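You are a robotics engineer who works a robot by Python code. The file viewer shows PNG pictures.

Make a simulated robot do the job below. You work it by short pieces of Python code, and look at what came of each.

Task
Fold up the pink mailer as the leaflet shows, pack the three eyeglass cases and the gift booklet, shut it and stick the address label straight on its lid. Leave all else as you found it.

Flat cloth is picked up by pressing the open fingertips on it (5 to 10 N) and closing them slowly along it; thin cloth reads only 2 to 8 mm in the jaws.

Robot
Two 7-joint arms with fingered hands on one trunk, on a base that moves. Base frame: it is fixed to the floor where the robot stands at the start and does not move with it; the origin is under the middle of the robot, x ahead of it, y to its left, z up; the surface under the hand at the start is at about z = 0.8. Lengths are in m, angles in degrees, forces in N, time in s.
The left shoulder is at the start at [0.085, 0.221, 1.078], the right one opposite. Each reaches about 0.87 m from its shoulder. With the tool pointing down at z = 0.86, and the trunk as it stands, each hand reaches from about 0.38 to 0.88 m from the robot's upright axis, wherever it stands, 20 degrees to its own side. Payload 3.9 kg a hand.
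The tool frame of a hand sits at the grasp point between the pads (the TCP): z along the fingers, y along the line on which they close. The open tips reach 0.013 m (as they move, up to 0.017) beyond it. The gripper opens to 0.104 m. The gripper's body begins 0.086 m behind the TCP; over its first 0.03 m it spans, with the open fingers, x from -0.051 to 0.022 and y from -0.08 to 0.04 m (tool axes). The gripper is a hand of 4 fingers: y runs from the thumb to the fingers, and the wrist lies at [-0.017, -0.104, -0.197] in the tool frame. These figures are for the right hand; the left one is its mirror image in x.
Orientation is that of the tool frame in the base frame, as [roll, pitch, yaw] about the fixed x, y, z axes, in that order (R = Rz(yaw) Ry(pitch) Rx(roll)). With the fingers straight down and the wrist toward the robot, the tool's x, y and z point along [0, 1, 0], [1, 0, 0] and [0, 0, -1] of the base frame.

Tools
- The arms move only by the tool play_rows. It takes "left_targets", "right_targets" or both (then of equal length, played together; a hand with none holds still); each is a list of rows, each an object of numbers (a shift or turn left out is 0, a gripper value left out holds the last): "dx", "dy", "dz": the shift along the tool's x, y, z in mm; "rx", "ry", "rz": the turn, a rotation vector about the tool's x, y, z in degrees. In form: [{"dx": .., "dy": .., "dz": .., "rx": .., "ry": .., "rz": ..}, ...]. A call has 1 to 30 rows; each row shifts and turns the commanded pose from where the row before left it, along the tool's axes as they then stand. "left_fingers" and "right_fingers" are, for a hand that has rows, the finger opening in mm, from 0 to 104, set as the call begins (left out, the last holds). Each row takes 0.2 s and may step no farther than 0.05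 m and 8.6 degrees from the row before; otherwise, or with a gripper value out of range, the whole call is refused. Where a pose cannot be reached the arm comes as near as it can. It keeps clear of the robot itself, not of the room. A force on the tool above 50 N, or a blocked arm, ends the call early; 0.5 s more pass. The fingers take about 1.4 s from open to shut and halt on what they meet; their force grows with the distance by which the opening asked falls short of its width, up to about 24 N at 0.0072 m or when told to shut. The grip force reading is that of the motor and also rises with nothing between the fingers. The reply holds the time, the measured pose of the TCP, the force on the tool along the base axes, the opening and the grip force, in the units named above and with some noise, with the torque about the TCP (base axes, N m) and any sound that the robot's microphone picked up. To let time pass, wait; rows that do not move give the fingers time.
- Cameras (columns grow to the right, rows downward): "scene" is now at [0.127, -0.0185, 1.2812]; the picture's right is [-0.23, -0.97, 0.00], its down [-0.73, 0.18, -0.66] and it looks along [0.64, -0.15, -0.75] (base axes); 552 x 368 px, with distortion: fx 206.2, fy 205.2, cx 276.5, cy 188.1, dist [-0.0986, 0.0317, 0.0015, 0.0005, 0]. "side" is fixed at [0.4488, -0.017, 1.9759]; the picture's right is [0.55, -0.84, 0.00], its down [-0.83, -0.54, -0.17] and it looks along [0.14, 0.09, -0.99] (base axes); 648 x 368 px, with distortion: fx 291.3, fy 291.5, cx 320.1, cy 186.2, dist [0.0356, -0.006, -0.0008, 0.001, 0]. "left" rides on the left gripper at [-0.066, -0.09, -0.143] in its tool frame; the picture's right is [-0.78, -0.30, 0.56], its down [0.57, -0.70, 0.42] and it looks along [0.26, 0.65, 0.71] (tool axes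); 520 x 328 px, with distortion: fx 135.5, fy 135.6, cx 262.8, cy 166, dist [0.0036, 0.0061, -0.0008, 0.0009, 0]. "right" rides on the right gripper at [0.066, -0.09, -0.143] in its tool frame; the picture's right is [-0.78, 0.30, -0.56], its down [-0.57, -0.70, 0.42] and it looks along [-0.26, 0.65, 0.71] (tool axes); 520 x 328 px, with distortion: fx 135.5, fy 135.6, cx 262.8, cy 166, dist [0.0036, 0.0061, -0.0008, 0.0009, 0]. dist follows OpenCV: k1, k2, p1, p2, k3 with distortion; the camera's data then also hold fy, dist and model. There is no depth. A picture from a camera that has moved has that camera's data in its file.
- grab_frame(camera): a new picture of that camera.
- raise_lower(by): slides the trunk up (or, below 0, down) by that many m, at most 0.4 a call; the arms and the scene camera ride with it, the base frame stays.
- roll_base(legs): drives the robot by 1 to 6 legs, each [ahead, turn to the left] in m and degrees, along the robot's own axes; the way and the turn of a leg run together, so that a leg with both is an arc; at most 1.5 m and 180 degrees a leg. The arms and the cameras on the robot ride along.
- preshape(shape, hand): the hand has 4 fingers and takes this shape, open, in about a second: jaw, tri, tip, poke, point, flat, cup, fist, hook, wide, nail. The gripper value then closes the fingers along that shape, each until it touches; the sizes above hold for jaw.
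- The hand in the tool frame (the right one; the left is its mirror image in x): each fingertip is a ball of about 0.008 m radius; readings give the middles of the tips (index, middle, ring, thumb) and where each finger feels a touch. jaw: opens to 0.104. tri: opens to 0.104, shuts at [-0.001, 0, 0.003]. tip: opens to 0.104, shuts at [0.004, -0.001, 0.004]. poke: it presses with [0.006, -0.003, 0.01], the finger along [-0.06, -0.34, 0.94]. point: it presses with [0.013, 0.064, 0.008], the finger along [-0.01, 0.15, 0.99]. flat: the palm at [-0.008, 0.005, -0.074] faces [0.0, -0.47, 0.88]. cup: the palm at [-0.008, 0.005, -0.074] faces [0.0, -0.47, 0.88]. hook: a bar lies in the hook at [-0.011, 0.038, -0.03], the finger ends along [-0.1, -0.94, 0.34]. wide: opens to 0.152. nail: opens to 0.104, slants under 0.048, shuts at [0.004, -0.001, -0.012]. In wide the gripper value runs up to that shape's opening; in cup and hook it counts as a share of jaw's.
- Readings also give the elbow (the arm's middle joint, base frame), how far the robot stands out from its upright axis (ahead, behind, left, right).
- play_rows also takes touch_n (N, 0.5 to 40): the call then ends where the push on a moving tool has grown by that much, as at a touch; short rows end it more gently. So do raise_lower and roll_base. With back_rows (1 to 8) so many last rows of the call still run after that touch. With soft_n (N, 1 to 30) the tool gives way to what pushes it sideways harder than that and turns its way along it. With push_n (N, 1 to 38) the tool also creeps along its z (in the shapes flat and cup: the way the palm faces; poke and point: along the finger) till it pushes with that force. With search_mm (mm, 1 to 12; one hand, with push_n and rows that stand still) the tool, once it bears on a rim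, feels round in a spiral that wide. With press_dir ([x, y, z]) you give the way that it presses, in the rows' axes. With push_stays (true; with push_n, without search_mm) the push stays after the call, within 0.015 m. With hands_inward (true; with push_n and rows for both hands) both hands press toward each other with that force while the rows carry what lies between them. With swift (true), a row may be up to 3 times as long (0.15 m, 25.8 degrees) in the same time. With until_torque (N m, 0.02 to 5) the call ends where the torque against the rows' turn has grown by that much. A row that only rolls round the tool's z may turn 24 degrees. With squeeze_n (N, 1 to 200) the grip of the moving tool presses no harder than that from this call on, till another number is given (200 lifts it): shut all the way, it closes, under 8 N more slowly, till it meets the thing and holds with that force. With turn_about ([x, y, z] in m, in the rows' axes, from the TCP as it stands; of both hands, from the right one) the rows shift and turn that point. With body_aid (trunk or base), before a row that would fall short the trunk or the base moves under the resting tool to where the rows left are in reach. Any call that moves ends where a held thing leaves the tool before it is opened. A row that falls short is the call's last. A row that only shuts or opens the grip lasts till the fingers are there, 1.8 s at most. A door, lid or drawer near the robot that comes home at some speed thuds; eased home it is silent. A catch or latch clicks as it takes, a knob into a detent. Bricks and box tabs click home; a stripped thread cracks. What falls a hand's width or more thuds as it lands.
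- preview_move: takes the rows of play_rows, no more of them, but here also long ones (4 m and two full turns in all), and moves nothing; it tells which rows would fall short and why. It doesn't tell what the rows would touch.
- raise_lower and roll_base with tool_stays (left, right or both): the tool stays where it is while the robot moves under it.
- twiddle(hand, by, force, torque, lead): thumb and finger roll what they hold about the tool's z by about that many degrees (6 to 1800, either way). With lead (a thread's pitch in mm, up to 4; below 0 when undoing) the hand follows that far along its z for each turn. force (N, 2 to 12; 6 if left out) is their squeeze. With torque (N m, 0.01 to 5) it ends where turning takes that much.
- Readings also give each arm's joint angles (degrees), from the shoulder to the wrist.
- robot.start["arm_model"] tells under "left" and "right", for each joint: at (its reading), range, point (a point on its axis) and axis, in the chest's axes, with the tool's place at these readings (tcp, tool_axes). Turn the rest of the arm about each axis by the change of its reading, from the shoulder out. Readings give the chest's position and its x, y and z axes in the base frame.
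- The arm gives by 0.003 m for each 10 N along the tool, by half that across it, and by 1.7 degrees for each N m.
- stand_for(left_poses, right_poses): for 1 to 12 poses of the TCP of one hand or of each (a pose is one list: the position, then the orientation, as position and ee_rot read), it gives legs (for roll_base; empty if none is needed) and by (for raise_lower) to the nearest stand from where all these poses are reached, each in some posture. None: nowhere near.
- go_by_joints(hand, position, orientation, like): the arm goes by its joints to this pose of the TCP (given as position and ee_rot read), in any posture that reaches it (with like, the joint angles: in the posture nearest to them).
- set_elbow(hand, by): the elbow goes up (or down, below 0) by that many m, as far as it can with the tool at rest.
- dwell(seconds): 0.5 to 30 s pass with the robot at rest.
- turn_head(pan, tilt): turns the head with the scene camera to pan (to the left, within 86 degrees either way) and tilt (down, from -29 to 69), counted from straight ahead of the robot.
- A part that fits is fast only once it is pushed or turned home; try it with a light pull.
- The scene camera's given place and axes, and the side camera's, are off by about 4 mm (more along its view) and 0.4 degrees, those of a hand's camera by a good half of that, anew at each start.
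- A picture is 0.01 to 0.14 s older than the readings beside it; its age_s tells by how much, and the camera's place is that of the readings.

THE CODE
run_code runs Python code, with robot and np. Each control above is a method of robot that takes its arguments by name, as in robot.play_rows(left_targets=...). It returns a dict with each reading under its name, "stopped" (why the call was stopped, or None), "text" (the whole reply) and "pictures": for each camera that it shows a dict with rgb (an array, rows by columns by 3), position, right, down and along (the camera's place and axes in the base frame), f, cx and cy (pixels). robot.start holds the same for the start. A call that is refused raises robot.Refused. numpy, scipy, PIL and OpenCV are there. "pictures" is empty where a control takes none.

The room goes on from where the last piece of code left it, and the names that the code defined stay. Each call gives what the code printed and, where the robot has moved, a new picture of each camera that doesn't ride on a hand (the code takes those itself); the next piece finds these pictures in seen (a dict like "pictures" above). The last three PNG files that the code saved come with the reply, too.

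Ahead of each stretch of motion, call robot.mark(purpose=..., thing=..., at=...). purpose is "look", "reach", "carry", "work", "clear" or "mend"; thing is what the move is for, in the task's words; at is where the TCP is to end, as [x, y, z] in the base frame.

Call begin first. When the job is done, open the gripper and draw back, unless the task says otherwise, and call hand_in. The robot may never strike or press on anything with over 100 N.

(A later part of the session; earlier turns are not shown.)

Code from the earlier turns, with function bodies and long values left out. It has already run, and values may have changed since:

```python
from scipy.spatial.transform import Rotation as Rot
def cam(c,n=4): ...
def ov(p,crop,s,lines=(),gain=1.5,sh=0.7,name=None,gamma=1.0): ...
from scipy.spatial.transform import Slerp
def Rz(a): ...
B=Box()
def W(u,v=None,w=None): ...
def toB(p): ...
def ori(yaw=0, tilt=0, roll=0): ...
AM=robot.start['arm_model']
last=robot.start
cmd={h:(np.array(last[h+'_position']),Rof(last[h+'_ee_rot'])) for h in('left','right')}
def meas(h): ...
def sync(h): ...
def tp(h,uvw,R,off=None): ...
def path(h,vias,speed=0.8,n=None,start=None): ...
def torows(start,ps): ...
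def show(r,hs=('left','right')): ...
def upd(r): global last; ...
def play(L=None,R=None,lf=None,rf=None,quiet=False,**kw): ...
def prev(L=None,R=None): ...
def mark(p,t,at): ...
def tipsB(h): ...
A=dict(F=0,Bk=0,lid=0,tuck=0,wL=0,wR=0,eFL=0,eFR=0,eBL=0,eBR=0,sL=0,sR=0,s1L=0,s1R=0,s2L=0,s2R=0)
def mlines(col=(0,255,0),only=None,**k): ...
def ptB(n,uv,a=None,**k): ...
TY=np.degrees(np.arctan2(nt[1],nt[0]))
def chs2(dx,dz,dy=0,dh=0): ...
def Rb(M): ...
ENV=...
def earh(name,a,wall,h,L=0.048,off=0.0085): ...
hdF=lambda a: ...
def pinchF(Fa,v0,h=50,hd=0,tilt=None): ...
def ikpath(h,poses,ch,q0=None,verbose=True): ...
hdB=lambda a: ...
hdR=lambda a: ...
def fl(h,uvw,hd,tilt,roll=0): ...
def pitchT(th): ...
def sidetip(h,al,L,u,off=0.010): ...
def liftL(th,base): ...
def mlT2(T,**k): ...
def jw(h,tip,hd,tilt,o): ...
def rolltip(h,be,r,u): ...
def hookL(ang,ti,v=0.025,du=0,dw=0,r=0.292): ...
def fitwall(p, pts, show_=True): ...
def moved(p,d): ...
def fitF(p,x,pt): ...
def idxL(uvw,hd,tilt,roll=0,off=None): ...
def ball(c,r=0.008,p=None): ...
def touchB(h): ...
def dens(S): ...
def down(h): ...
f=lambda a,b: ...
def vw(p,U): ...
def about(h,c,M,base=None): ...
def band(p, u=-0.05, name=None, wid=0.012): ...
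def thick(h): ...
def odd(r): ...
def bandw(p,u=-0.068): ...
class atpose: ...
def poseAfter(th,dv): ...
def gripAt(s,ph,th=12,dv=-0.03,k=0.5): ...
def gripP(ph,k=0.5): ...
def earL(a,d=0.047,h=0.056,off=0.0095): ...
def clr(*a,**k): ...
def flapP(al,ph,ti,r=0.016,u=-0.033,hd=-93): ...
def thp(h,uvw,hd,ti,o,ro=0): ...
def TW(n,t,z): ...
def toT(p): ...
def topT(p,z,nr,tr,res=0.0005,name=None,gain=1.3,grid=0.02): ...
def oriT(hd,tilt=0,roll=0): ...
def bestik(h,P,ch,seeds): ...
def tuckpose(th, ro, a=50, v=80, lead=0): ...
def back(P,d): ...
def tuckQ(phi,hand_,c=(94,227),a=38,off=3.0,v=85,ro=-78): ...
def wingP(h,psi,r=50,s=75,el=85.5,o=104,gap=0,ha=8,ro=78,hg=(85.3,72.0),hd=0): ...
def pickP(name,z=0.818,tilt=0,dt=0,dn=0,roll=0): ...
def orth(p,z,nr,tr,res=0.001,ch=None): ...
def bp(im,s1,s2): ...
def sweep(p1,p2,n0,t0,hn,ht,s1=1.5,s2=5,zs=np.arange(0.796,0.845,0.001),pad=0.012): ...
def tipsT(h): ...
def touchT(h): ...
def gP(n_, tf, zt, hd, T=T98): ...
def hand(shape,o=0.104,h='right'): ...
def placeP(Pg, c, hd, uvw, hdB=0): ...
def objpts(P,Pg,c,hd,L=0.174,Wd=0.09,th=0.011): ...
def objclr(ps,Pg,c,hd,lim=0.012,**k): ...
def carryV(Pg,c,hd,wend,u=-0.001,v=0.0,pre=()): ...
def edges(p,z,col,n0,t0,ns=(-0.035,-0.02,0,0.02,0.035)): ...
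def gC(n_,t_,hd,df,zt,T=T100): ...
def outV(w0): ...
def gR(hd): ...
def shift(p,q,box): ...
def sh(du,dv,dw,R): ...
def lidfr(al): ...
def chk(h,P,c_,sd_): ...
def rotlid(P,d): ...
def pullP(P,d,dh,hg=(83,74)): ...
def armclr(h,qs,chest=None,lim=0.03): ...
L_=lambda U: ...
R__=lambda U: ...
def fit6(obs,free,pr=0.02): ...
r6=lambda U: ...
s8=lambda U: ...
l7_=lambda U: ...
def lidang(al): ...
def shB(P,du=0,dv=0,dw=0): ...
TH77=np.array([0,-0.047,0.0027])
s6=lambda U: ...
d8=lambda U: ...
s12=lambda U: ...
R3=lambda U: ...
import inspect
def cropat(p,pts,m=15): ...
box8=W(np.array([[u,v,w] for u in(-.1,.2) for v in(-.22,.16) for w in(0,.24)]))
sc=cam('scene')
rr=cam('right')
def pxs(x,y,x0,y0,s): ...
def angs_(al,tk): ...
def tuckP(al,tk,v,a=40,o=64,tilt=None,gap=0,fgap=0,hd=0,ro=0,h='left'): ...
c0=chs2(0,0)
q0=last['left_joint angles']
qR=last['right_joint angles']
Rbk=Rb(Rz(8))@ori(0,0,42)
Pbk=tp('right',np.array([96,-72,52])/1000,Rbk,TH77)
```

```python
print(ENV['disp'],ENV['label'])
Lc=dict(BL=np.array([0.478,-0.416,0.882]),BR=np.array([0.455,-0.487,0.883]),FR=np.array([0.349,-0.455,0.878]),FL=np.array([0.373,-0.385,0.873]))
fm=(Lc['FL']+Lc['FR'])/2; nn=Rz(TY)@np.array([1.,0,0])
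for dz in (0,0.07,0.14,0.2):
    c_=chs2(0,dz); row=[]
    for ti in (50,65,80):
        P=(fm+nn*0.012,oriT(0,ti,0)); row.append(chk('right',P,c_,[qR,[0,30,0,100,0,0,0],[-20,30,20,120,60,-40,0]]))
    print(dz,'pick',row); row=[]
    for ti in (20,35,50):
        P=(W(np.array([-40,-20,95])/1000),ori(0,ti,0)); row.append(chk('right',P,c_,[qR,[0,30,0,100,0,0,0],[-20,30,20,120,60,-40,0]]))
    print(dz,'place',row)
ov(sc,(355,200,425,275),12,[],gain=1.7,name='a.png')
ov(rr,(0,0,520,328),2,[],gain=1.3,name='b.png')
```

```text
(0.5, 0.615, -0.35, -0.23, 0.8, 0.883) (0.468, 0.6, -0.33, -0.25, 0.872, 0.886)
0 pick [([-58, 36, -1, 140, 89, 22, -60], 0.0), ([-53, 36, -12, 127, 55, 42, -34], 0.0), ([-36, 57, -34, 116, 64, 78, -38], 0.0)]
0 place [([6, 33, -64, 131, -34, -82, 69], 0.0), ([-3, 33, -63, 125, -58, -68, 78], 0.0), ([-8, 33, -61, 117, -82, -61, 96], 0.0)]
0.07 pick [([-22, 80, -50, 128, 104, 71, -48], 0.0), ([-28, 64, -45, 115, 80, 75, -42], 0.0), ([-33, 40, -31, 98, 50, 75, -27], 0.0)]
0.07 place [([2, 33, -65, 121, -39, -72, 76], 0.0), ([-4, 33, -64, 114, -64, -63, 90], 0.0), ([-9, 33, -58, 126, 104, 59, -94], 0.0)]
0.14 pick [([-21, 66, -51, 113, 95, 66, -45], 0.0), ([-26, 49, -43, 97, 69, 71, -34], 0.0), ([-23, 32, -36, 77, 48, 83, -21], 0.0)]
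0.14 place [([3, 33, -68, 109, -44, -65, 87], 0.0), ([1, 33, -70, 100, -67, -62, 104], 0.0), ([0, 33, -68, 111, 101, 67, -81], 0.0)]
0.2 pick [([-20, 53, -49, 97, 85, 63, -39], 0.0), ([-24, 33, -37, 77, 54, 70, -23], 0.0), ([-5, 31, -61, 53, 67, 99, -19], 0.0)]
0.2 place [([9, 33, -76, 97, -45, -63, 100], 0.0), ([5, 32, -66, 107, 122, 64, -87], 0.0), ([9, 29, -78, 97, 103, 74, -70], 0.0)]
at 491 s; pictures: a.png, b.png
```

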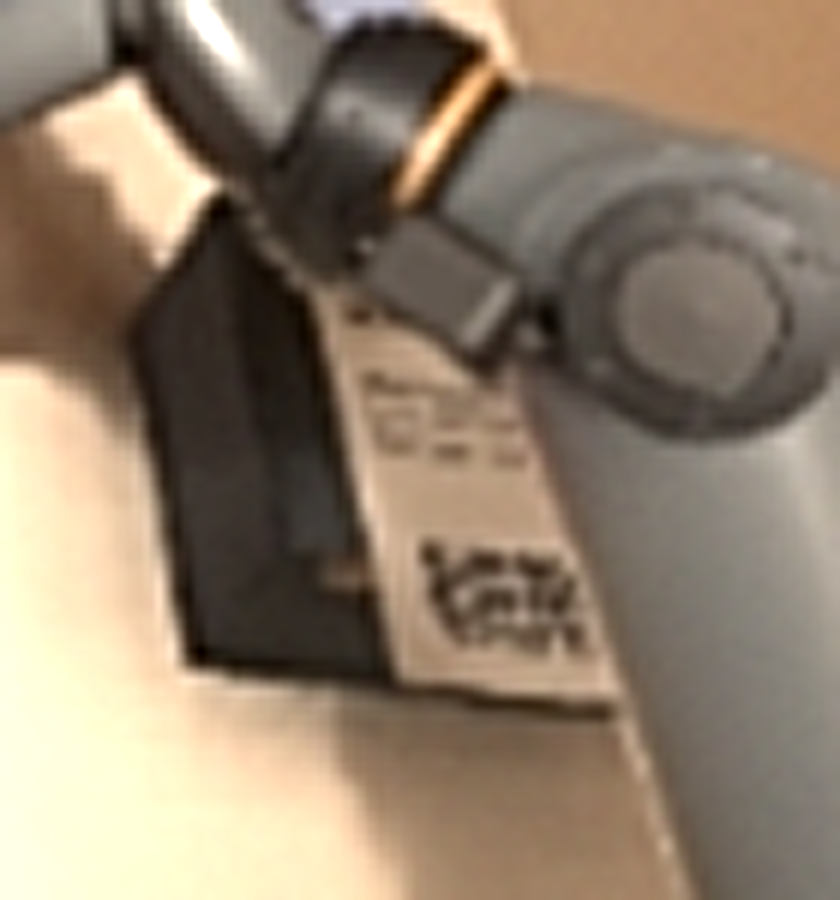

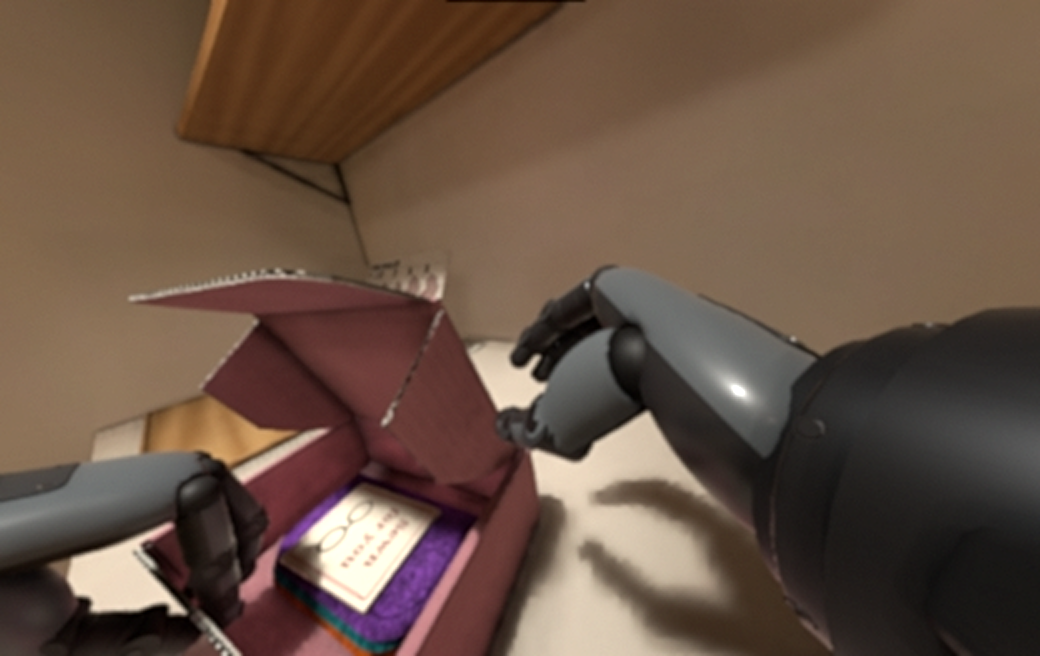

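```python
Rbk=Rb(Rz(8))@ori(0,0,42)
def bkP(u,v=-68,w=48): return tp('right',np.array([u,v,w])/1000,Rbk,TH77)
for u in (91,93,96):
    print(u); clr('right',[bkP(u)],'jaw',0.077,lim=0.008,skip=())
P0=cmd['right']
Pv1=(W(np.array([110,-158,135])/1000),Slerp([0,1],Rot.from_matrix([P0[1],Rbk]))(0.55).as_matrix())
Pv2=bkP(112,-100,75)
psB=path('right',[Pv1,Pv2,bkP(100)],speed=0.7)
print(len(psB)); 
clr('right',psB,'jaw',0.077,lim=0.012)
clr('right',psB[:3],'jaw',0.04,lim=0.012)
o=ikpath('right',psB,chs2(0,0),verbose=False); armclr('right',[q for q,e in o]); print(np.round(o[-1][0]),max(e for q,e in o))
prev(R=psB)
S=hand('jaw',0.077,'right'); print({k:np.round(v*1000,1) for k,v in S.items() if 'thumb' in k})
```

```text
91
    right ('cam', 'lid') [(0, 2)]
    right ('cam', 'tuck') [(0, 8)]
    right ('cam', 'wR') [(0, 2)]
    right ('thumb', 'Bk') [(0, -2)]
    right ('thumb', 'lid') [(0, -1)]
93
    right ('cam', 'lid') [(0, 3)]
    right ('cam', 'wR') [(0, 3)]
    right ('thumb', 'Bk') [(0, 0)]
    right ('thumb', 'lid') [(0, 1)]
96
    right ('cam', 'lid') [(0, 5)]
    right ('cam', 'wR') [(0, 5)]
    right ('thumb', 'Bk') [(0, 3)]
    right ('thumb', 'lid') [(0, 4)]
9
    right ('thumb', 'Bk') [(7, 12), (8, 7)]
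    right ('thumb', 'lid') [(7, 12), (8, 8)]
    right ('cam', 'lid') [(8, 9)]
    right ('cam', 'wR') [(8, 9)]
    right clear
   arm right clear
[ 26.  43. -40.  98.  63. -38.  40.] 2.7080668151548274e-05
every row is in reach
right fingertips at the last pose, as now bent (base frame): [[0.677, -0.178, 0.857], [0.678, -0.193, 0.844], [0.678, -0.211, 0.834], [0.633, -0.186, 0.852]]
{'thumb': array([[  8. , -25. , -88. ,  16. ],
       [  6.7, -33.5, -75.1,  15. ],
       [  5.5, -42. , -62.3,  14. ],
       [  4.2, -50.5, -49.4,  13. ],
       [  3.4, -51.4, -39.1,  11.9],
       [  2.5, -52.2, -28.9,  10.9],
       [  1.6, -53. , -18.6,   9.8],
       [  1.1, -50.8, -11.7,   9.2],
       [  0.5, -48.7,  -4.9,   8.6],
       [  0. , -46.5,   2. ,   8. ]])}
at 491 s; pictures: scene, side
```

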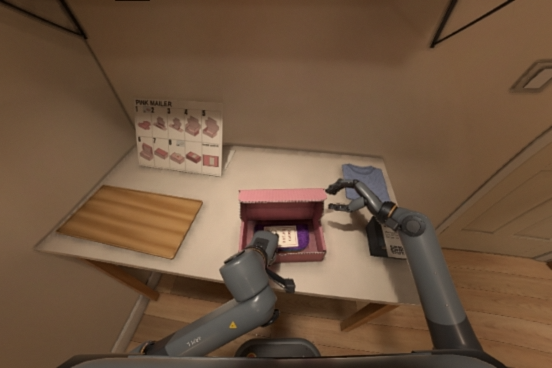

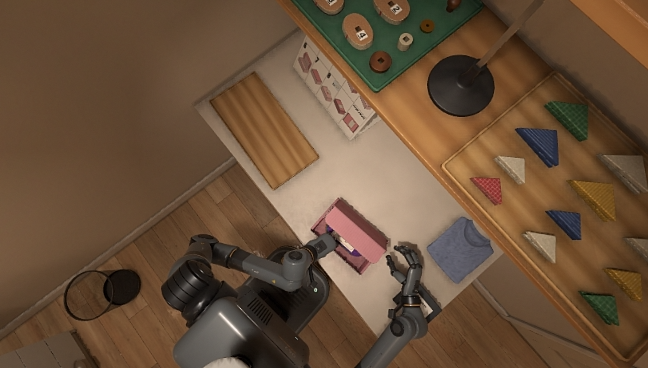

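```python
for ro,hz,v,w in ((50,8,-76,47),(52,12,-76,48),(50,14,-74,47)):
    Rbk=Rb(Rz(hz))@ori(0,0,ro); print(ro,hz)
    P=bkP(94,v,w)
    clr('right',[P]*4,'jaw',0.077,lim=0.02,angs=[angs_(70,46),angs_(50,62),angs_(30,100),angs_(0,90)])
    q=chk('right',P,chs2(0,0.1),[qR]); print(q, chk('right',P,chs2(0,0),[qR])); armclr('right',[np.array(q[0],float)],chs2(0,0.1))
```

```text
50 8
    right ('ring', 'table') [(0, 18), (1, 18), (2, 18), (3, 18)]
    right ('thumb', 'Bk') [(0, 1), (1, 1), (2, 1), (3, 1)]
    right ('thumb', 'lid') [(0, 2), (1, 2), (2, 2), (3, 2)]
    right ('thumb', 'wR') [(0, 5), (1, 6), (2, 6), (3, 7)]
    right ('thumb', 'eBR') [(0, 9), (1, 9), (2, 9), (3, 9)]
    right ('thumb', 'sR') [(0, 9), (1, 9), (2, 9), (3, 9)]
    right ('thumb', 's1R') [(0, 7), (1, 7), (2, 7), (3, 7)]
    right ('thumb', 's2R') [(0, 7), (1, 7), (2, 7), (3, 7)]
([24, 34, -38, 78, 88, -32, 8], 0.0) ([20, 37, -29, 95, 73, -41, 27], 0.0)
   arm right clear
52 12
    right ('ring', 'table') [(0, 18), (1, 18), (2, 18), (3, 18)]
    right ('thumb', 'Bk') [(0, 3), (1, 3), (2, 3), (3, 3)]
    right ('thumb', 'lid') [(0, 4), (1, 4), (2, 4), (3, 4)]
    right ('thumb', 'wR') [(0, 7), (1, 8), (2, 8), (3, 9)]
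    right ('thumb', 'eBR') [(0, 10), (1, 10), (2, 10), (3, 10)]
    right ('thumb', 'sR') [(0, 10), (1, 10), (2, 10), (3, 10)]
    right ('thumb', 's1R') [(0, 9), (1, 9), (2, 9), (3, 9)]
    right ('thumb', 's2R') [(0, 9), (1, 9), (2, 9), (3, 9)]
([28, 34, -39, 73, 100, -35, -2], 0.0) ([21, 34, -25, 91, 79, -47, 18], 0.0)
   arm right clear
50 14
    right ('ring', 'table') [(0, 18), (1, 18), (2, 18), (3, 18)]
    right ('thumb', 'Bk') [(0, 3), (1, 3), (2, 3), (3, 3)]
    right ('thumb', 'lid') [(0, 5), (1, 5), (2, 5), (3, 5)]
    right ('thumb', 'wR') [(0, 9), (1, 9), (2, 10), (3, 10)]
    right ('thumb', 'eBR') [(0, 13), (1, 13), (2, 13), (3, 13)]
    right ('thumb', 'sR') [(0, 13), (1, 13), (2, 13), (3, 13)]
    right ('thumb', 's1R') [(0, 10), (1, 10), (2, 10), (3, 10)]
    right ('thumb', 's2R') [(0, 11), (1, 11), (2, 11), (3, 11)]
([29, 35, -41, 73, 100, -35, -2], 0.0) ([23, 35, -27, 91, 79, -48, 18], 0.0)
   arm right clear
at 491 s; pictures: none, as the robot has not moved
```

```python
Rbk=Rb(Rz(11))@ori(0,0,50)
P0=cmd['right']
Pv1=(W(np.array([110,-160,128])/1000),Slerp([0,1],Rot.from_matrix([P0[1],Rbk]))(0.65).as_matrix())
Pv2=bkP(108,-102,70)
psB=path('right',[Pv1,Pv2,bkP(95,-74,47)],speed=0.65)
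print(len(psB)); 
s=clr('right',psB,'jaw',0.077,lim=0.012)
clr('right',psB[:3],'jaw',0.04,lim=0.012)
o=ikpath('right',psB,chs2(0,0),verbose=False); armclr('right',[q for q,e in o]); print(np.round(o[-1][0]),max(e for q,e in o))
r=robot.preview_move(right_targets=torows(cmd['right'],psB)); print(r['text'][:60])
import re
bad=[l for l in s.split('\n') if re.search(r', -\d',l)]
if not bad and 'every row' in r['text']:
    mark('reach','back wall of the mailer, to steady it',psB[-1][0])
    r=play(R=psB,rf=77)
    print(np.round(tipsB('right'),1))
    sc=cam('scene');sd=cam('side');rr=cam('right')
    ov(sd,cropat(sd,box8),6,mlines(only=['lid','tuck','wL','wR','F','Bk']),gain=1.2,name='b.png')
    ov(rr,(0,0,520,328),2,mlines(only=['lid','tuck','wL','wR','F','Bk','sR']),gain=1.5,name='c.png')
```

```text
10
    right ('thumb', 'Bk') [(8, 8), (9, 3)]
    right ('thumb', 'lid') [(8, 8), (9, 5)]
    right ('thumb', 'wR') [(8, 11), (9, 8)]
    right ('thumb', 'sR') [(9, 12)]
    right ('thumb', 's1R') [(9, 10)]
    right ('thumb', 's2R') [(9, 10)]
    right clear
   arm right clear
[ 22.  36. -28.  93.  76. -44.  22.] 2.711292968129546e-05
every row is in reach
right fingertips at the last pose, as 
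t 493.5 stopped None
  left B [-80.2  33.5  49.2] err [-0.7 -1.8 -2.8] ang 0.8 F [-0.6  1.3 12.6] M [-0.05 -0.04  0.18] w 0.0 gf 23.7 q [ -2.  27. -59. 132. -20. -79.  50.]
  right B [140.9 -67.3  51.6] err [-0.6 -0.3  2.9] ang 0.3 F [-1.2  0.7  0.3] M [-0.01 -0.02 -0.04] w 0.0799 gf 0.1 q [ 17.  23. -16.  93.  66. -56.  18.]
  > left_still pressing with: 14
  > left_touch: [[-0.0078, 0.0016, 0.0045], [0.0096, -0.0025, 0.0026], [0.0283, -0.0067, -0.003], [0.0011, -0.0044, 0.0019]]
  > right joints allow a turn about the tool's z of: [140.0, -70.0]
[[183.9 -48.   57.3]
 [187.  -62.8  40.6]
 [190.2 -79.9  26.2]
 [ 93.2 -73.4  50.3]]
at 493 s; pictures: scene, side, b.png, c.png
```

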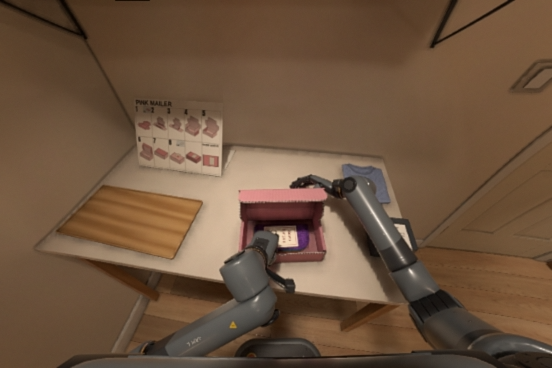

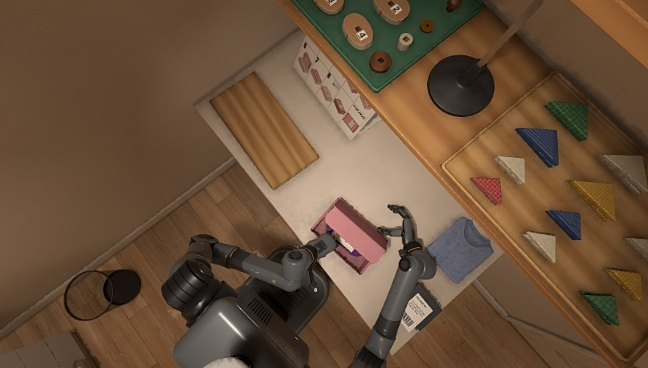

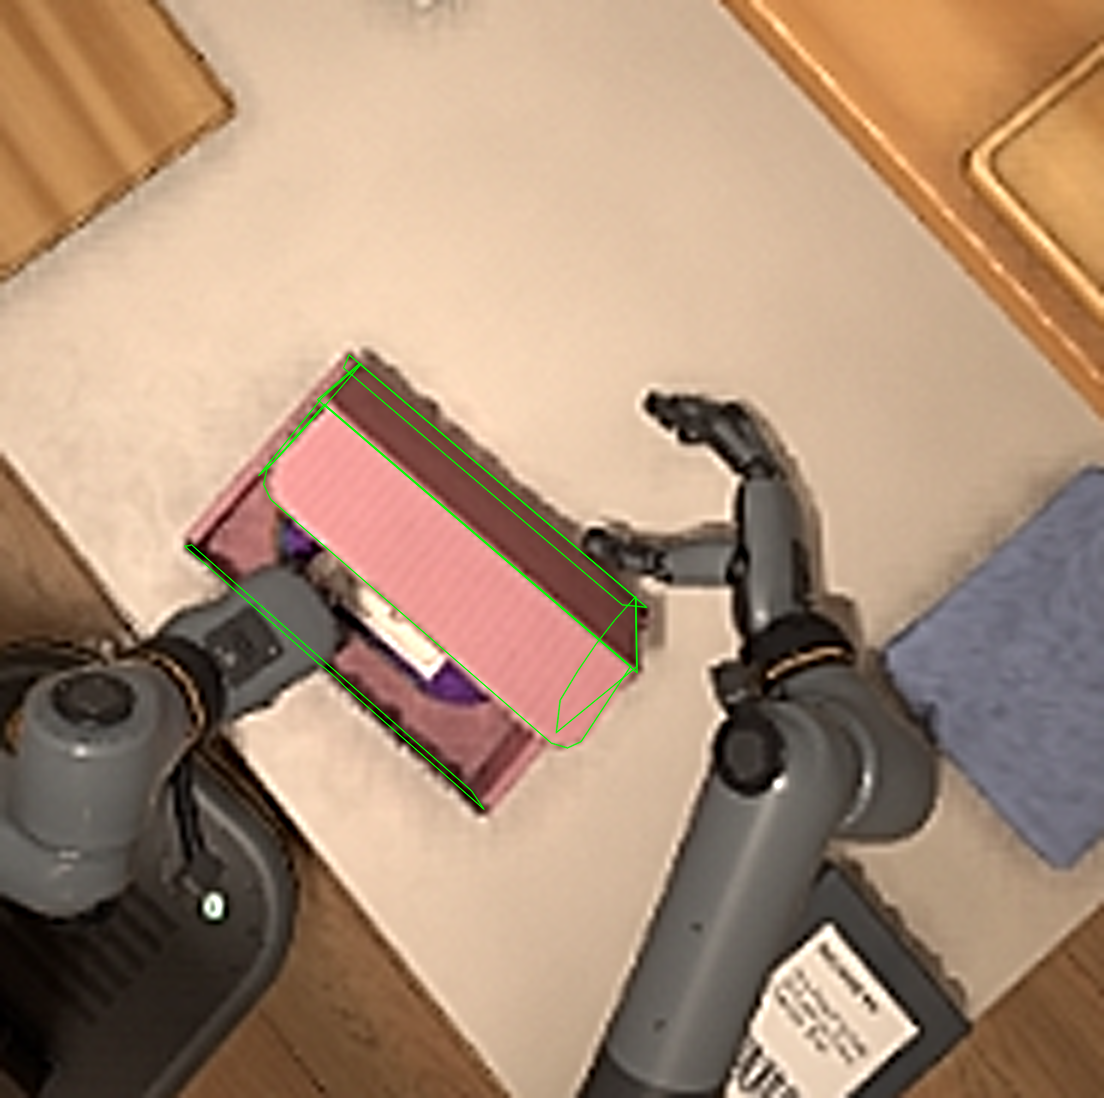

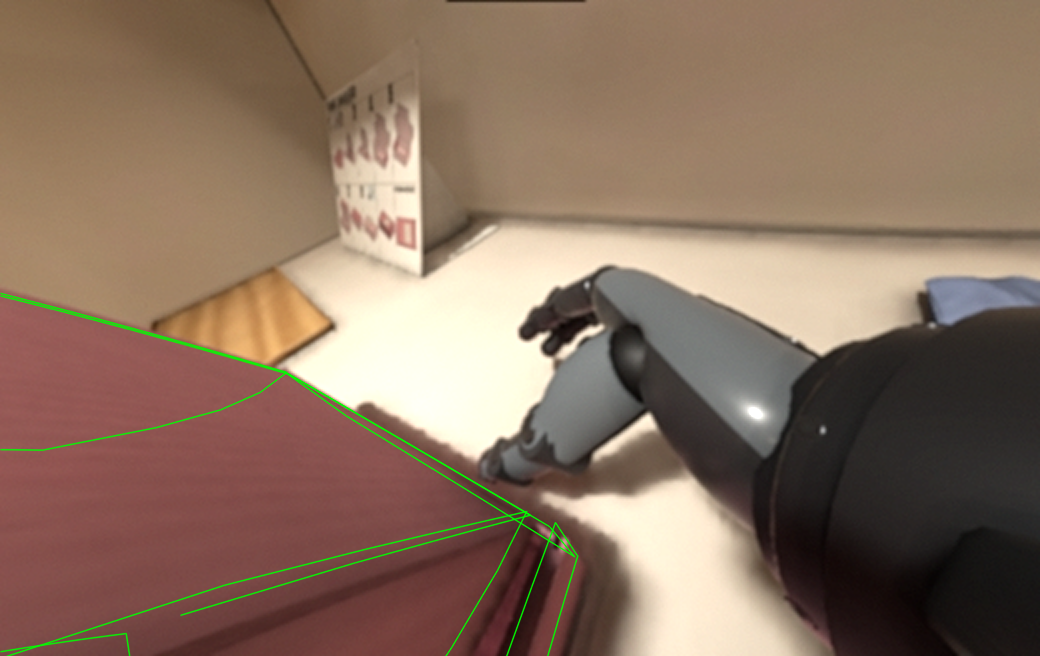

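```python
p,R=meas('left'); print(np.round(Rz(-B.yaw)@R,2)); print(np.round(tipsB('left'),1))
PL0=meas('left')
P1_=shB(PL0,0,0,38); P2_=shB(PL0,-22,0,62)
Ptop=shB(P2_,0,0,100)
for nm,P in (('P1',P1_),('P2',P2_),('mid',shB(P2_,0,0,50)),('top',Ptop)):
    print(nm); clr('left',[P],'jaw',0.024,lim=0.03,skip=('F','base'))
cT=chs2(0,0.1)
VL,HD,RO=-10,-6,-12
seq=[(71,46,12,14),(70,46,10,0),(60,52,6,0),(50,62,3,0),(42,80,None,0),(35,97,None,0),(30,106,None,0),(25,109,None,0),(21,108,None,0)]
Ps=[tuckP(al,tk,VL,tilt=t,gap=g,hd=HD,ro=RO)[0] for al,tk,t,g in seq]
o=ikpath('left',[P2_],chs2(0,0)); o=ikpath('left',[Ptop]+Ps,cT,q0=o[-1][0])
clr('left',Ps,'jaw',0.064,lim=0.008,angs=[angs_(al,tk) for al,tk,t,g in seq],other=('right','jaw',0.077,cmd['right']))
```

```text
[[ 0.25  0.96  0.09]
 [ 0.97 -0.25 -0.02]
 [-0.    0.09 -1.  ]]
[[-74.9  25.5  44.8]
 [-73.8  43.2  46. ]
 [-74.4  61.9  51.8]
 [-89.2  35.9  47.3]]
P1
    left clear
P2
    left clear
mid
    left ('middle', 'tuck') [(0, 30)]
    left ('ring', 'tuck') [(0, 26)]
top
    left ('index', 'tuck') [(0, 29)]
    left ('middle', 'tuck') [(0, 17)]
    left ('ring', 'tuck') [(0, 16)]
    0 [  9.  33. -65. 143. -15. -93.  58.] 0.0
    0 [  9.  33. -65. 143. -15. -93.  58.] 0.0
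    1 [ 38.  38. -62. 128.   6. -84.  84.] 0.0
    2 [ 36.  38. -62. 128.   6. -83.  83.] 0.0
    3 [ 33.  37. -63. 130.   6. -84.  83.] 0.0
    4 [ 28.  36. -65. 129.   3. -83.  82.] 0.0
    5 [ 29.  36. -66. 126.  11. -81.  81.] 0.0
    6 [ 20.  35. -69. 123.  -8. -75.  83.] 0.0
    7 [ 17.  34. -70. 120. -18. -71.  86.] 0.0
    8 [ 14.  34. -72. 117. -27. -68.  90.] 0.0
    9 [ 12.  34. -73. 115. -35. -66.  94.] 0.0
    left ('thumb', 'tuck') [(1, 0), (2, 0), (3, 0), (4, 0), (5, 0), (6, 0), (7, 0), (8, 0)]
    left ('index', 'lid') [(4, 1), (5, 1), (6, 1), (7, 1), (8, 1)]
    left ('middle', 'lid') [(4, -1), (5, -1), (6, -2), (7, -2), (8, -2)]
    left ('ring', 'lid') [(4, 0), (5, -1), (6, -1), (7, -2), (8, -2)]
    left ('thumb', 'F') [(8, 8)]
at 493 s; pictures: none, as the robot has not moved
```

```python
PLc=cmd['left']
ps=[shB(PLc,0,0,3),shB(PLc,0,0,10),shB(PLc,-1,0,28),shB(PLc,-6,0,46),shB(PLc,-18,0,54)]
mark('clear','front wall of the mailer',ps[-1][0])
r=play(L=ps,lf=26)
sync('left')
if not r['stopped']:
    mark('reach','tuck of the lid',cmd['left'][0]+[0,0,0.1])
    r=upd(robot.raise_lower(by=0.1,tool_stays='right'))
    sync('left'); show(r); print(last['chest position'])
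```

```text
t 495.1 stopped None
  left B [-98.6  32.5  97.2] err [-1.1 -2.8 -8.8] ang 0.6 F [ 0.2 -0.4  0.3] M [-0.03  0.01 -0.01] w 0.0264 gf 0.0 q [ -1.  25. -60. 139. -20. -89.  47.]
  right B [141.5 -67.2  48.9] err [-0.  -0.2  0.2] ang 0.2 F [0.2 0.2 0.2] M [-0.04  0.04 -0.03] w 0.0799 gf 0.0 q [ 17.  23. -16.  93.  67. -56.  18.]
  > left joints allow a turn about the tool's z of: [280.0, -60.0]
t 497.3 stopped None
  left B [-98.2  32.1 196.4] err [0. 0. 0.] ang 0.0 F [ 0.1 -0.8  0.4] M [ 0.02 -0.02  0.01] w 0.0265 gf 0.1 q [ -1.  25. -61. 140. -20. -90.  48.]
  right B [141.3 -67.4  49.3] err [-0.2 -0.3  0.6] ang 0.2 F [-0.2  0.4 -0.7] M [ 0.   -0.01  0.  ] w 0.0799 gf 0.0 q [ 19.  19. -17.  76.  73. -49.   1.]
[0.0707, -0.0154, 1.3026]
at 497 s; pictures: scene, side
```

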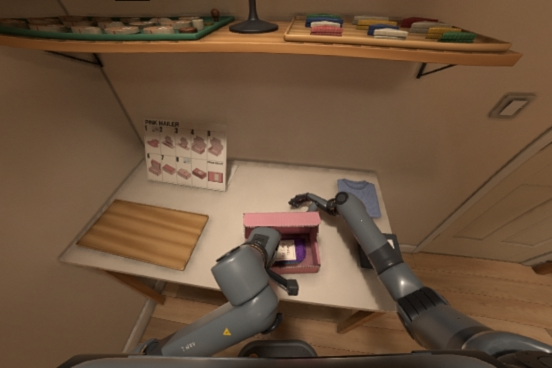

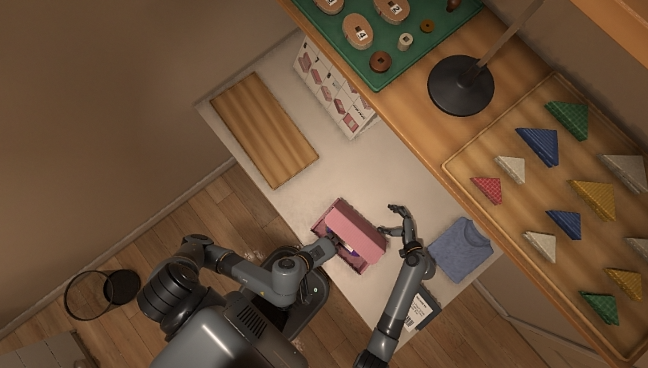

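```python
ll=cam('left');sc=cam('scene');sd=cam('side');rr=cam('right')
only_=['lid','tuck','wL','wR','F','sL','sR','s1L','s1R','Bk']
ov(ll,(100,0,450,328),3,mlines(only=only_),gain=1.4,name='a.png')
ov(ll,(100,0,450,328),3,[],gain=1.5,name='b.png')
ov(sd,cropat(sd,box8),6,mlines(only=only_),gain=1.2,name='c.png')
```

```text
at 497 s; pictures: a.png, b.png, c.png
```

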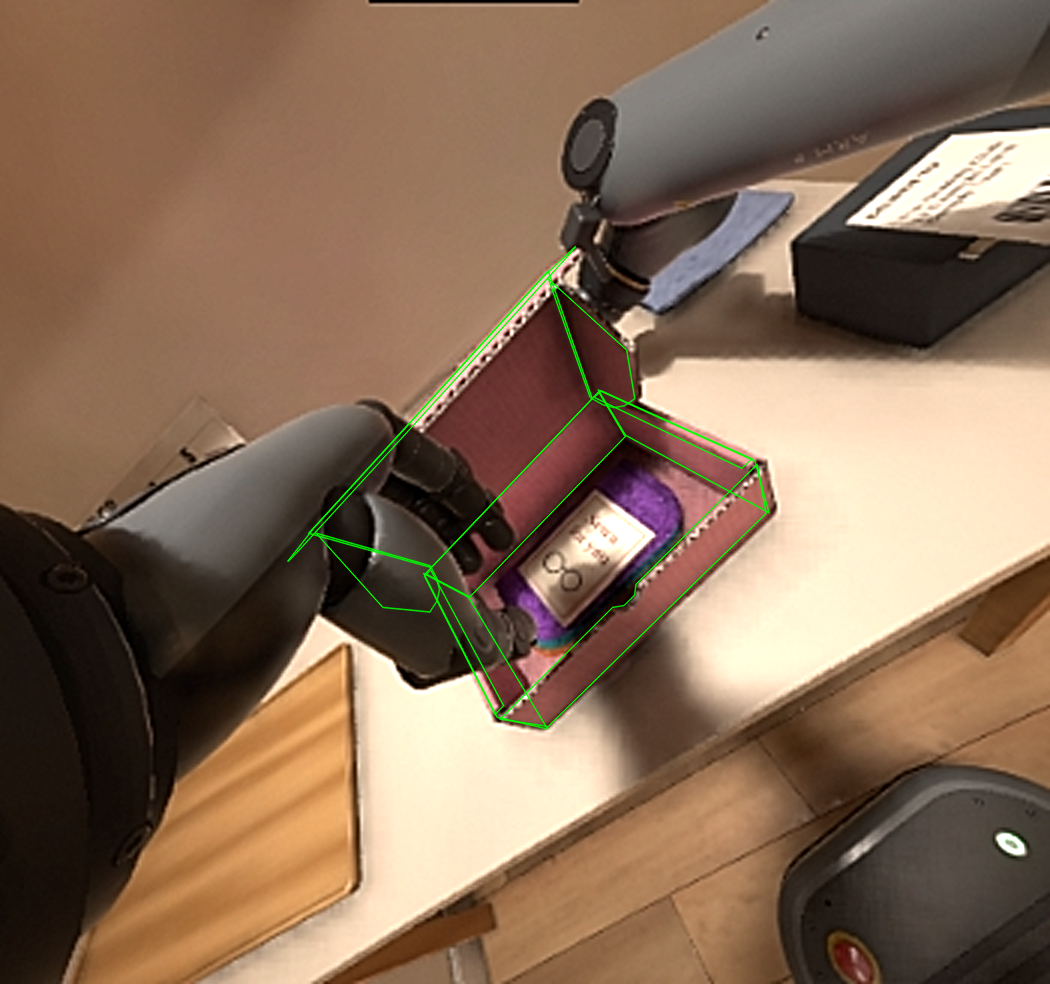

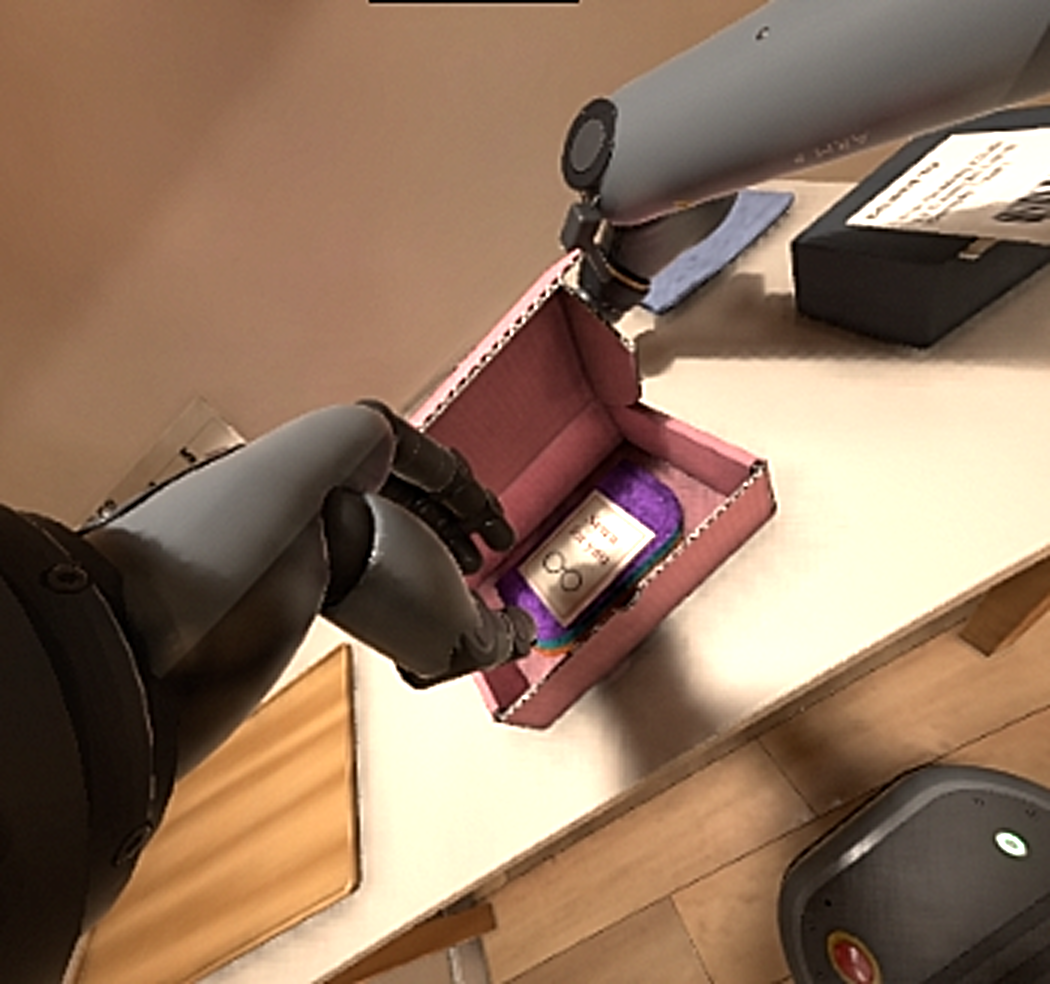

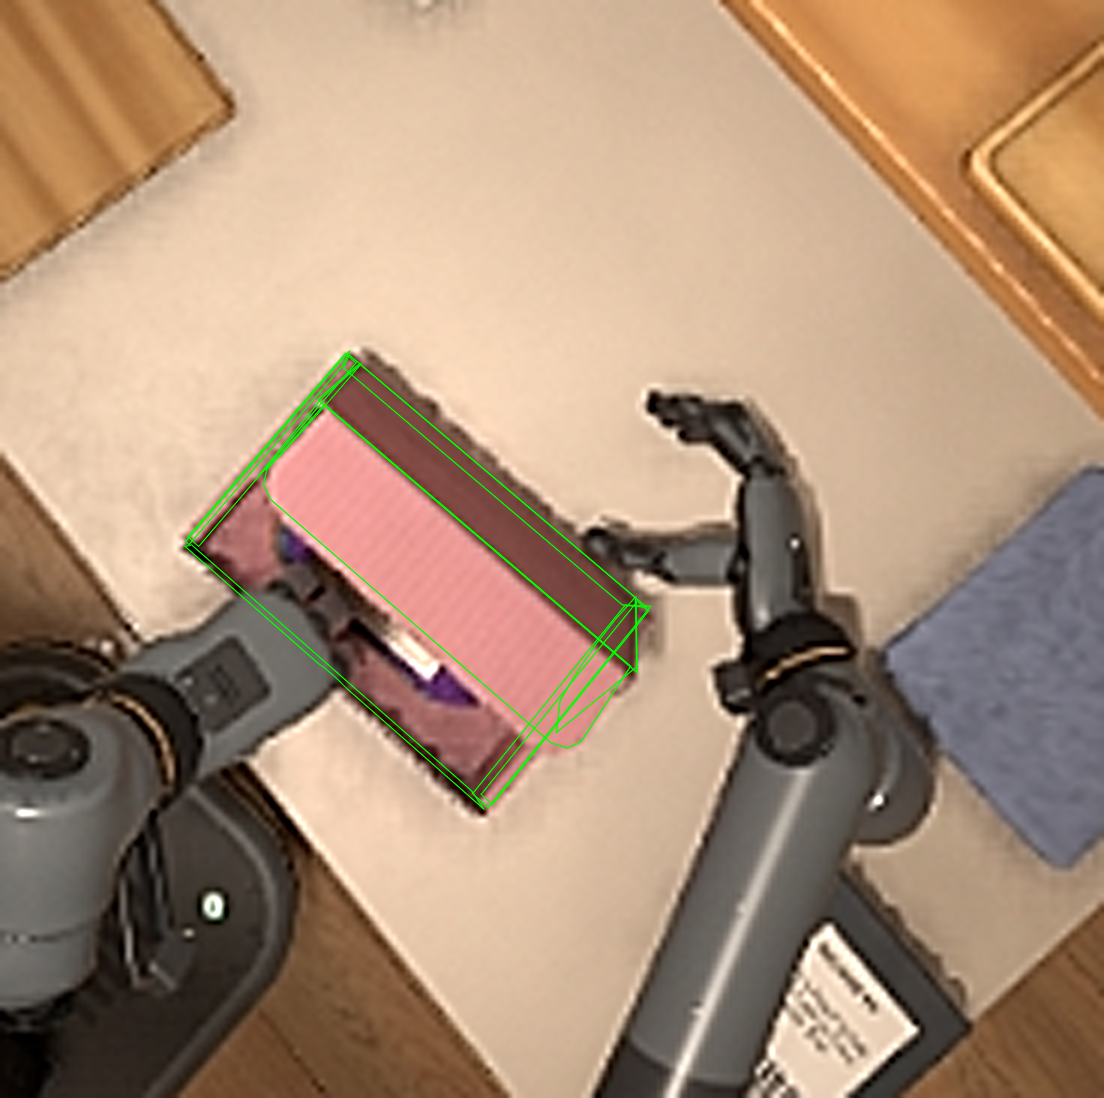

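```python
ll_A=ll; sc_A=sc; sd_A=sd
PL0=cmd['left']
Ps0=tuckP(71,46,VL,tilt=12,gap=14,hd=HD,ro=RO)[0]
sl=Slerp([0,1],Rot.from_matrix([PL0[1],Ps0[1]]))
V1=(W(np.array([-98,25,250])/1000),sl(0.35).as_matrix())
V2=(W(np.array([-60,10,278])/1000),sl(0.7).as_matrix())
V3=(W(np.array([5,-5,276])/1000),sl(0.95).as_matrix())
psU=path('left',[V1,V2,V3,Ps0],speed=0.6)
print(len(psU),np.round(toB(Ps0[0])*1000))
s=clr('left',psU,'jaw',0.064,lim=0.015,other=('right','jaw',0.077,cmd['right']))
s2=clr('left',psU[:4],'jaw',0.04,lim=0.015)
o=ikpath('left',psU,chs2(0,0),verbose=False); print([np.round(q).astype(int).tolist() for q,e in o[::3]],max(e for q,e in o)); armclr('left',[q for q,e in o])
r=robot.preview_move(left_targets=torows(cmd['left'],psU)); print(r['text'][:300])
```

```text
9 [ 40. -12. 264.]
    left ('middle', 'tuck') [(0, 4), (1, 6)]
    left ('ring', 'tuck') [(0, 2), (1, 5), (2, 14)]
    left ('thumb', 'tuck') [(6, 13), (7, 15), (8, 15)]
    left ('middle', 'tuck') [(0, 9), (1, 14)]
    left ('ring', 'tuck') [(0, 8), (1, 12)]
[[9, 33, -65, 143, -14, -93, 59], [16, 25, -60, 144, -12, -100, 62], [35, 37, -61, 134, 4, -89, 82]] 0.0014713811683941583
   arm left clear
left hand would fall short: row 3 (row 3: the arm would meet the robot's body; short by 0.024 m and 3.0 degrees; another posture of the arm reaches the last pose; with body_aid the robot looks for a place from which the rows are in reach)
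left fingertips at the last pose, as now bent (base frame): [
at 497 s; pictures: scene, side
```

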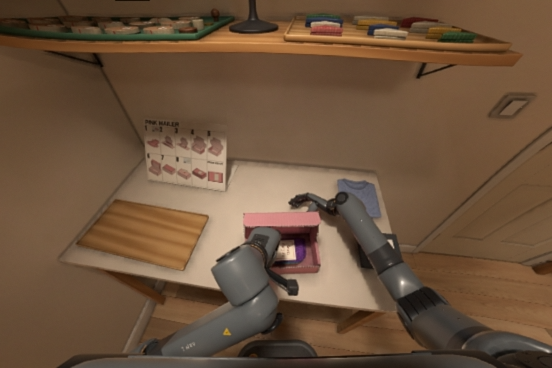

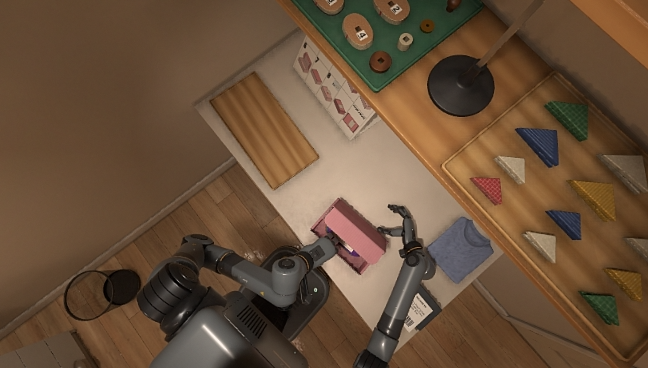

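```python
def pv(L=None,R=None):
    a={}
    n=max(len(L or []),len(R or []))
    for h,ps in(('left',L),('right',R)):
        if ps: a[h+'_targets']=torows(cmd[h],list(ps)+[ps[-1]]*(n-len(ps)))
    t=robot.preview_move(**a)['text']; ls=[l for l in t.split('\n') if 'fingertips' not in l]; print('  pv:',' | '.join(ls)[:260]); return 'every row' in t
for v1,v2,f1,f2 in ((-10,-22,0.0,0.3),(-25,-30,0.1,0.4)):
    VL=-22
    Ps0=tuckP(71,46,VL,tilt=8,gap=14,hd=HD,ro=RO)[0]
    sl=Slerp([0,1],Rot.from_matrix([PL0[1],Ps0[1]]))
    V1=(W(np.array([-92,v1,240])/1000),sl(f1).as_matrix())
    V2=(W(np.array([-58,v2,270])/1000),sl(f2).as_matrix())
    V3=(W(np.array([5,VL,273])/1000),sl(0.85).as_matrix())
    psU=path('left',[V1,V2,V3,Ps0],speed=0.6)
    print(len(psU),[np.round(toB(P[0])*1000).astype(int).tolist() for P in psU])
    s=clr('left',psU,'jaw',0.064,lim=0.015,other=('right','jaw',0.077,cmd['right']))
    s2=clr('left',psU[:5],'jaw',0.026,lim=0.015)
    pv(L=psU)
```

```text
9 [[-97, 23, 204], [-95, 6, 220], [-92, -10, 240], [-73, -20, 263], [-47, -23, 271], [-17, -22, 273], [13, -22, 272], [32, -24, 266], [41, -25, 262]]
    left ('index', 'tuck') [(0, 15), (1, 12), (2, 12), (3, 11)]
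    left ('middle', 'tuck') [(0, 2), (1, 1), (2, 4), (3, 10)]
    left ('ring', 'tuck') [(0, 0), (1, -2), (2, 2), (3, 14)]
    left ('thumb', 'tuck') [(6, 13), (8, 15)]
    left ('middle', 'tuck') [(0, 9), (1, 11), (2, 14)]
    left ('ring', 'tuck') [(0, 8), (1, 10), (2, 14)]
  pv: every row is in reach
9 [[-97, 20, 203], [-95, -2, 216], [-92, -22, 235], [-79, -30, 259], [-50, -29, 271], [-20, -25, 273], [11, -22, 272], [32, -23, 266], [41, -25, 262]]
    left ('middle', 'tuck') [(0, 2), (1, 0), (2, 2), (3, 6)]
    left ('ring', 'tuck') [(0, 0), (1, -2), (2, 1), (3, 8)]
    left ('index', 'tuck') [(1, 12), (2, 11), (3, 9)]
    left ('thumb', 'tuck') [(6, 13), (7, 15), (8, 15)]
    left ('middle', 'tuck') [(0, 10), (1, 10), (2, 13)]
    left ('ring', 'tuck') [(0, 8), (1, 9), (2, 12)]
  pv: every row is in reach
at 497 s; pictures: scene, side
```

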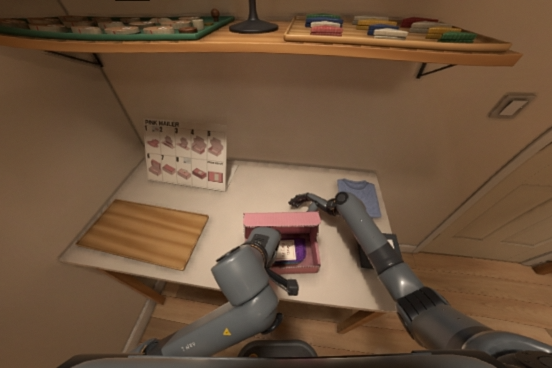

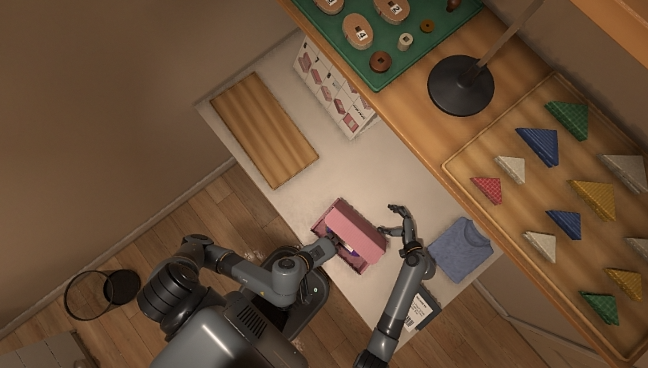

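```python
VL=-22
Ps0=tuckP(71,46,VL,tilt=8,gap=14,hd=HD,ro=RO)[0]
sl=Slerp([0,1],Rot.from_matrix([PL0[1],Ps0[1]]))
V1=(W(np.array([-93,-10,240])/1000),sl(0).as_matrix())
V2=(W(np.array([-58,-22,270])/1000),sl(0.3).as_matrix())
V3=(W(np.array([5,VL,273])/1000),sl(0.85).as_matrix())
psU=path('left',[V1,V2,V3,Ps0],speed=0.6)
if pv(L=psU):
    mark('reach','tuck of the lid',psU[-1][0])
    r=play(L=psU[:4],quiet=True)
    print(r['stopped'],np.round(last['left_force'],1),np.round((meas('left')[0]-cmd['left'][0])*1000,1))
    if not r['stopped'] and np.linalg.norm(meas('left')[0]-cmd['left'][0])<0.006:
        r=play(L=psU[4:],lf=64)
print(np.round(tipsB('left'),1)); print(np.round(np.array(last['left_fingertips'])*1000,1))
ll=cam('left');sc=cam('scene');sd=cam('side');rr=cam('right')
ov(ll,(100,0,450,328),3,mlines(only=only_),gain=1.4,name='a.png')
ov(sd,cropat(sd,box8),6,mlines(only=only_),gain=1.2,name='c.png')
```

```text
pv: every row is in reach
None [ 0.3 -0.4 -0.5] [-1.3 -0.4  0.3]
t 499.8 stopped None
  left B [ 38.9 -24.1 262.6] err [-1.7  0.5  0.8] ang 0.2 F [-0.6  0.5  0.2] M [-0.01 -0.   -0.03] w 0.0627 gf 0.2 q [ 20.  11. -46. 122.  -6. -89.  55.]
  right B [141.5 -66.9  49.6] err [-0.1  0.1  0.9] ang 0.2 F [-0.6  0.4  0.8] M [-0.01  0.02 -0.01] w 0.0799 gf 0.1 q [ 19.  19. -17.  75.  73. -49.   0.]
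  > left joints allow a turn about the tool's z of: [260.0, -40.0]
[[ 76.6 -37.5 266.2]
 [ 79.9 -17.6 262. ]
 [ 82.4   4.7 260.5]
 [ -1.4 -21.2 253.5]]
[[ -9.8  38.7   3.9]
 [ 10.7  39.9   4. ]
 [ 33.   40.4   0.9]
 [  0.5 -41.3   3.4]]
at 500 s; pictures: scene, side, a.png, c.png
```

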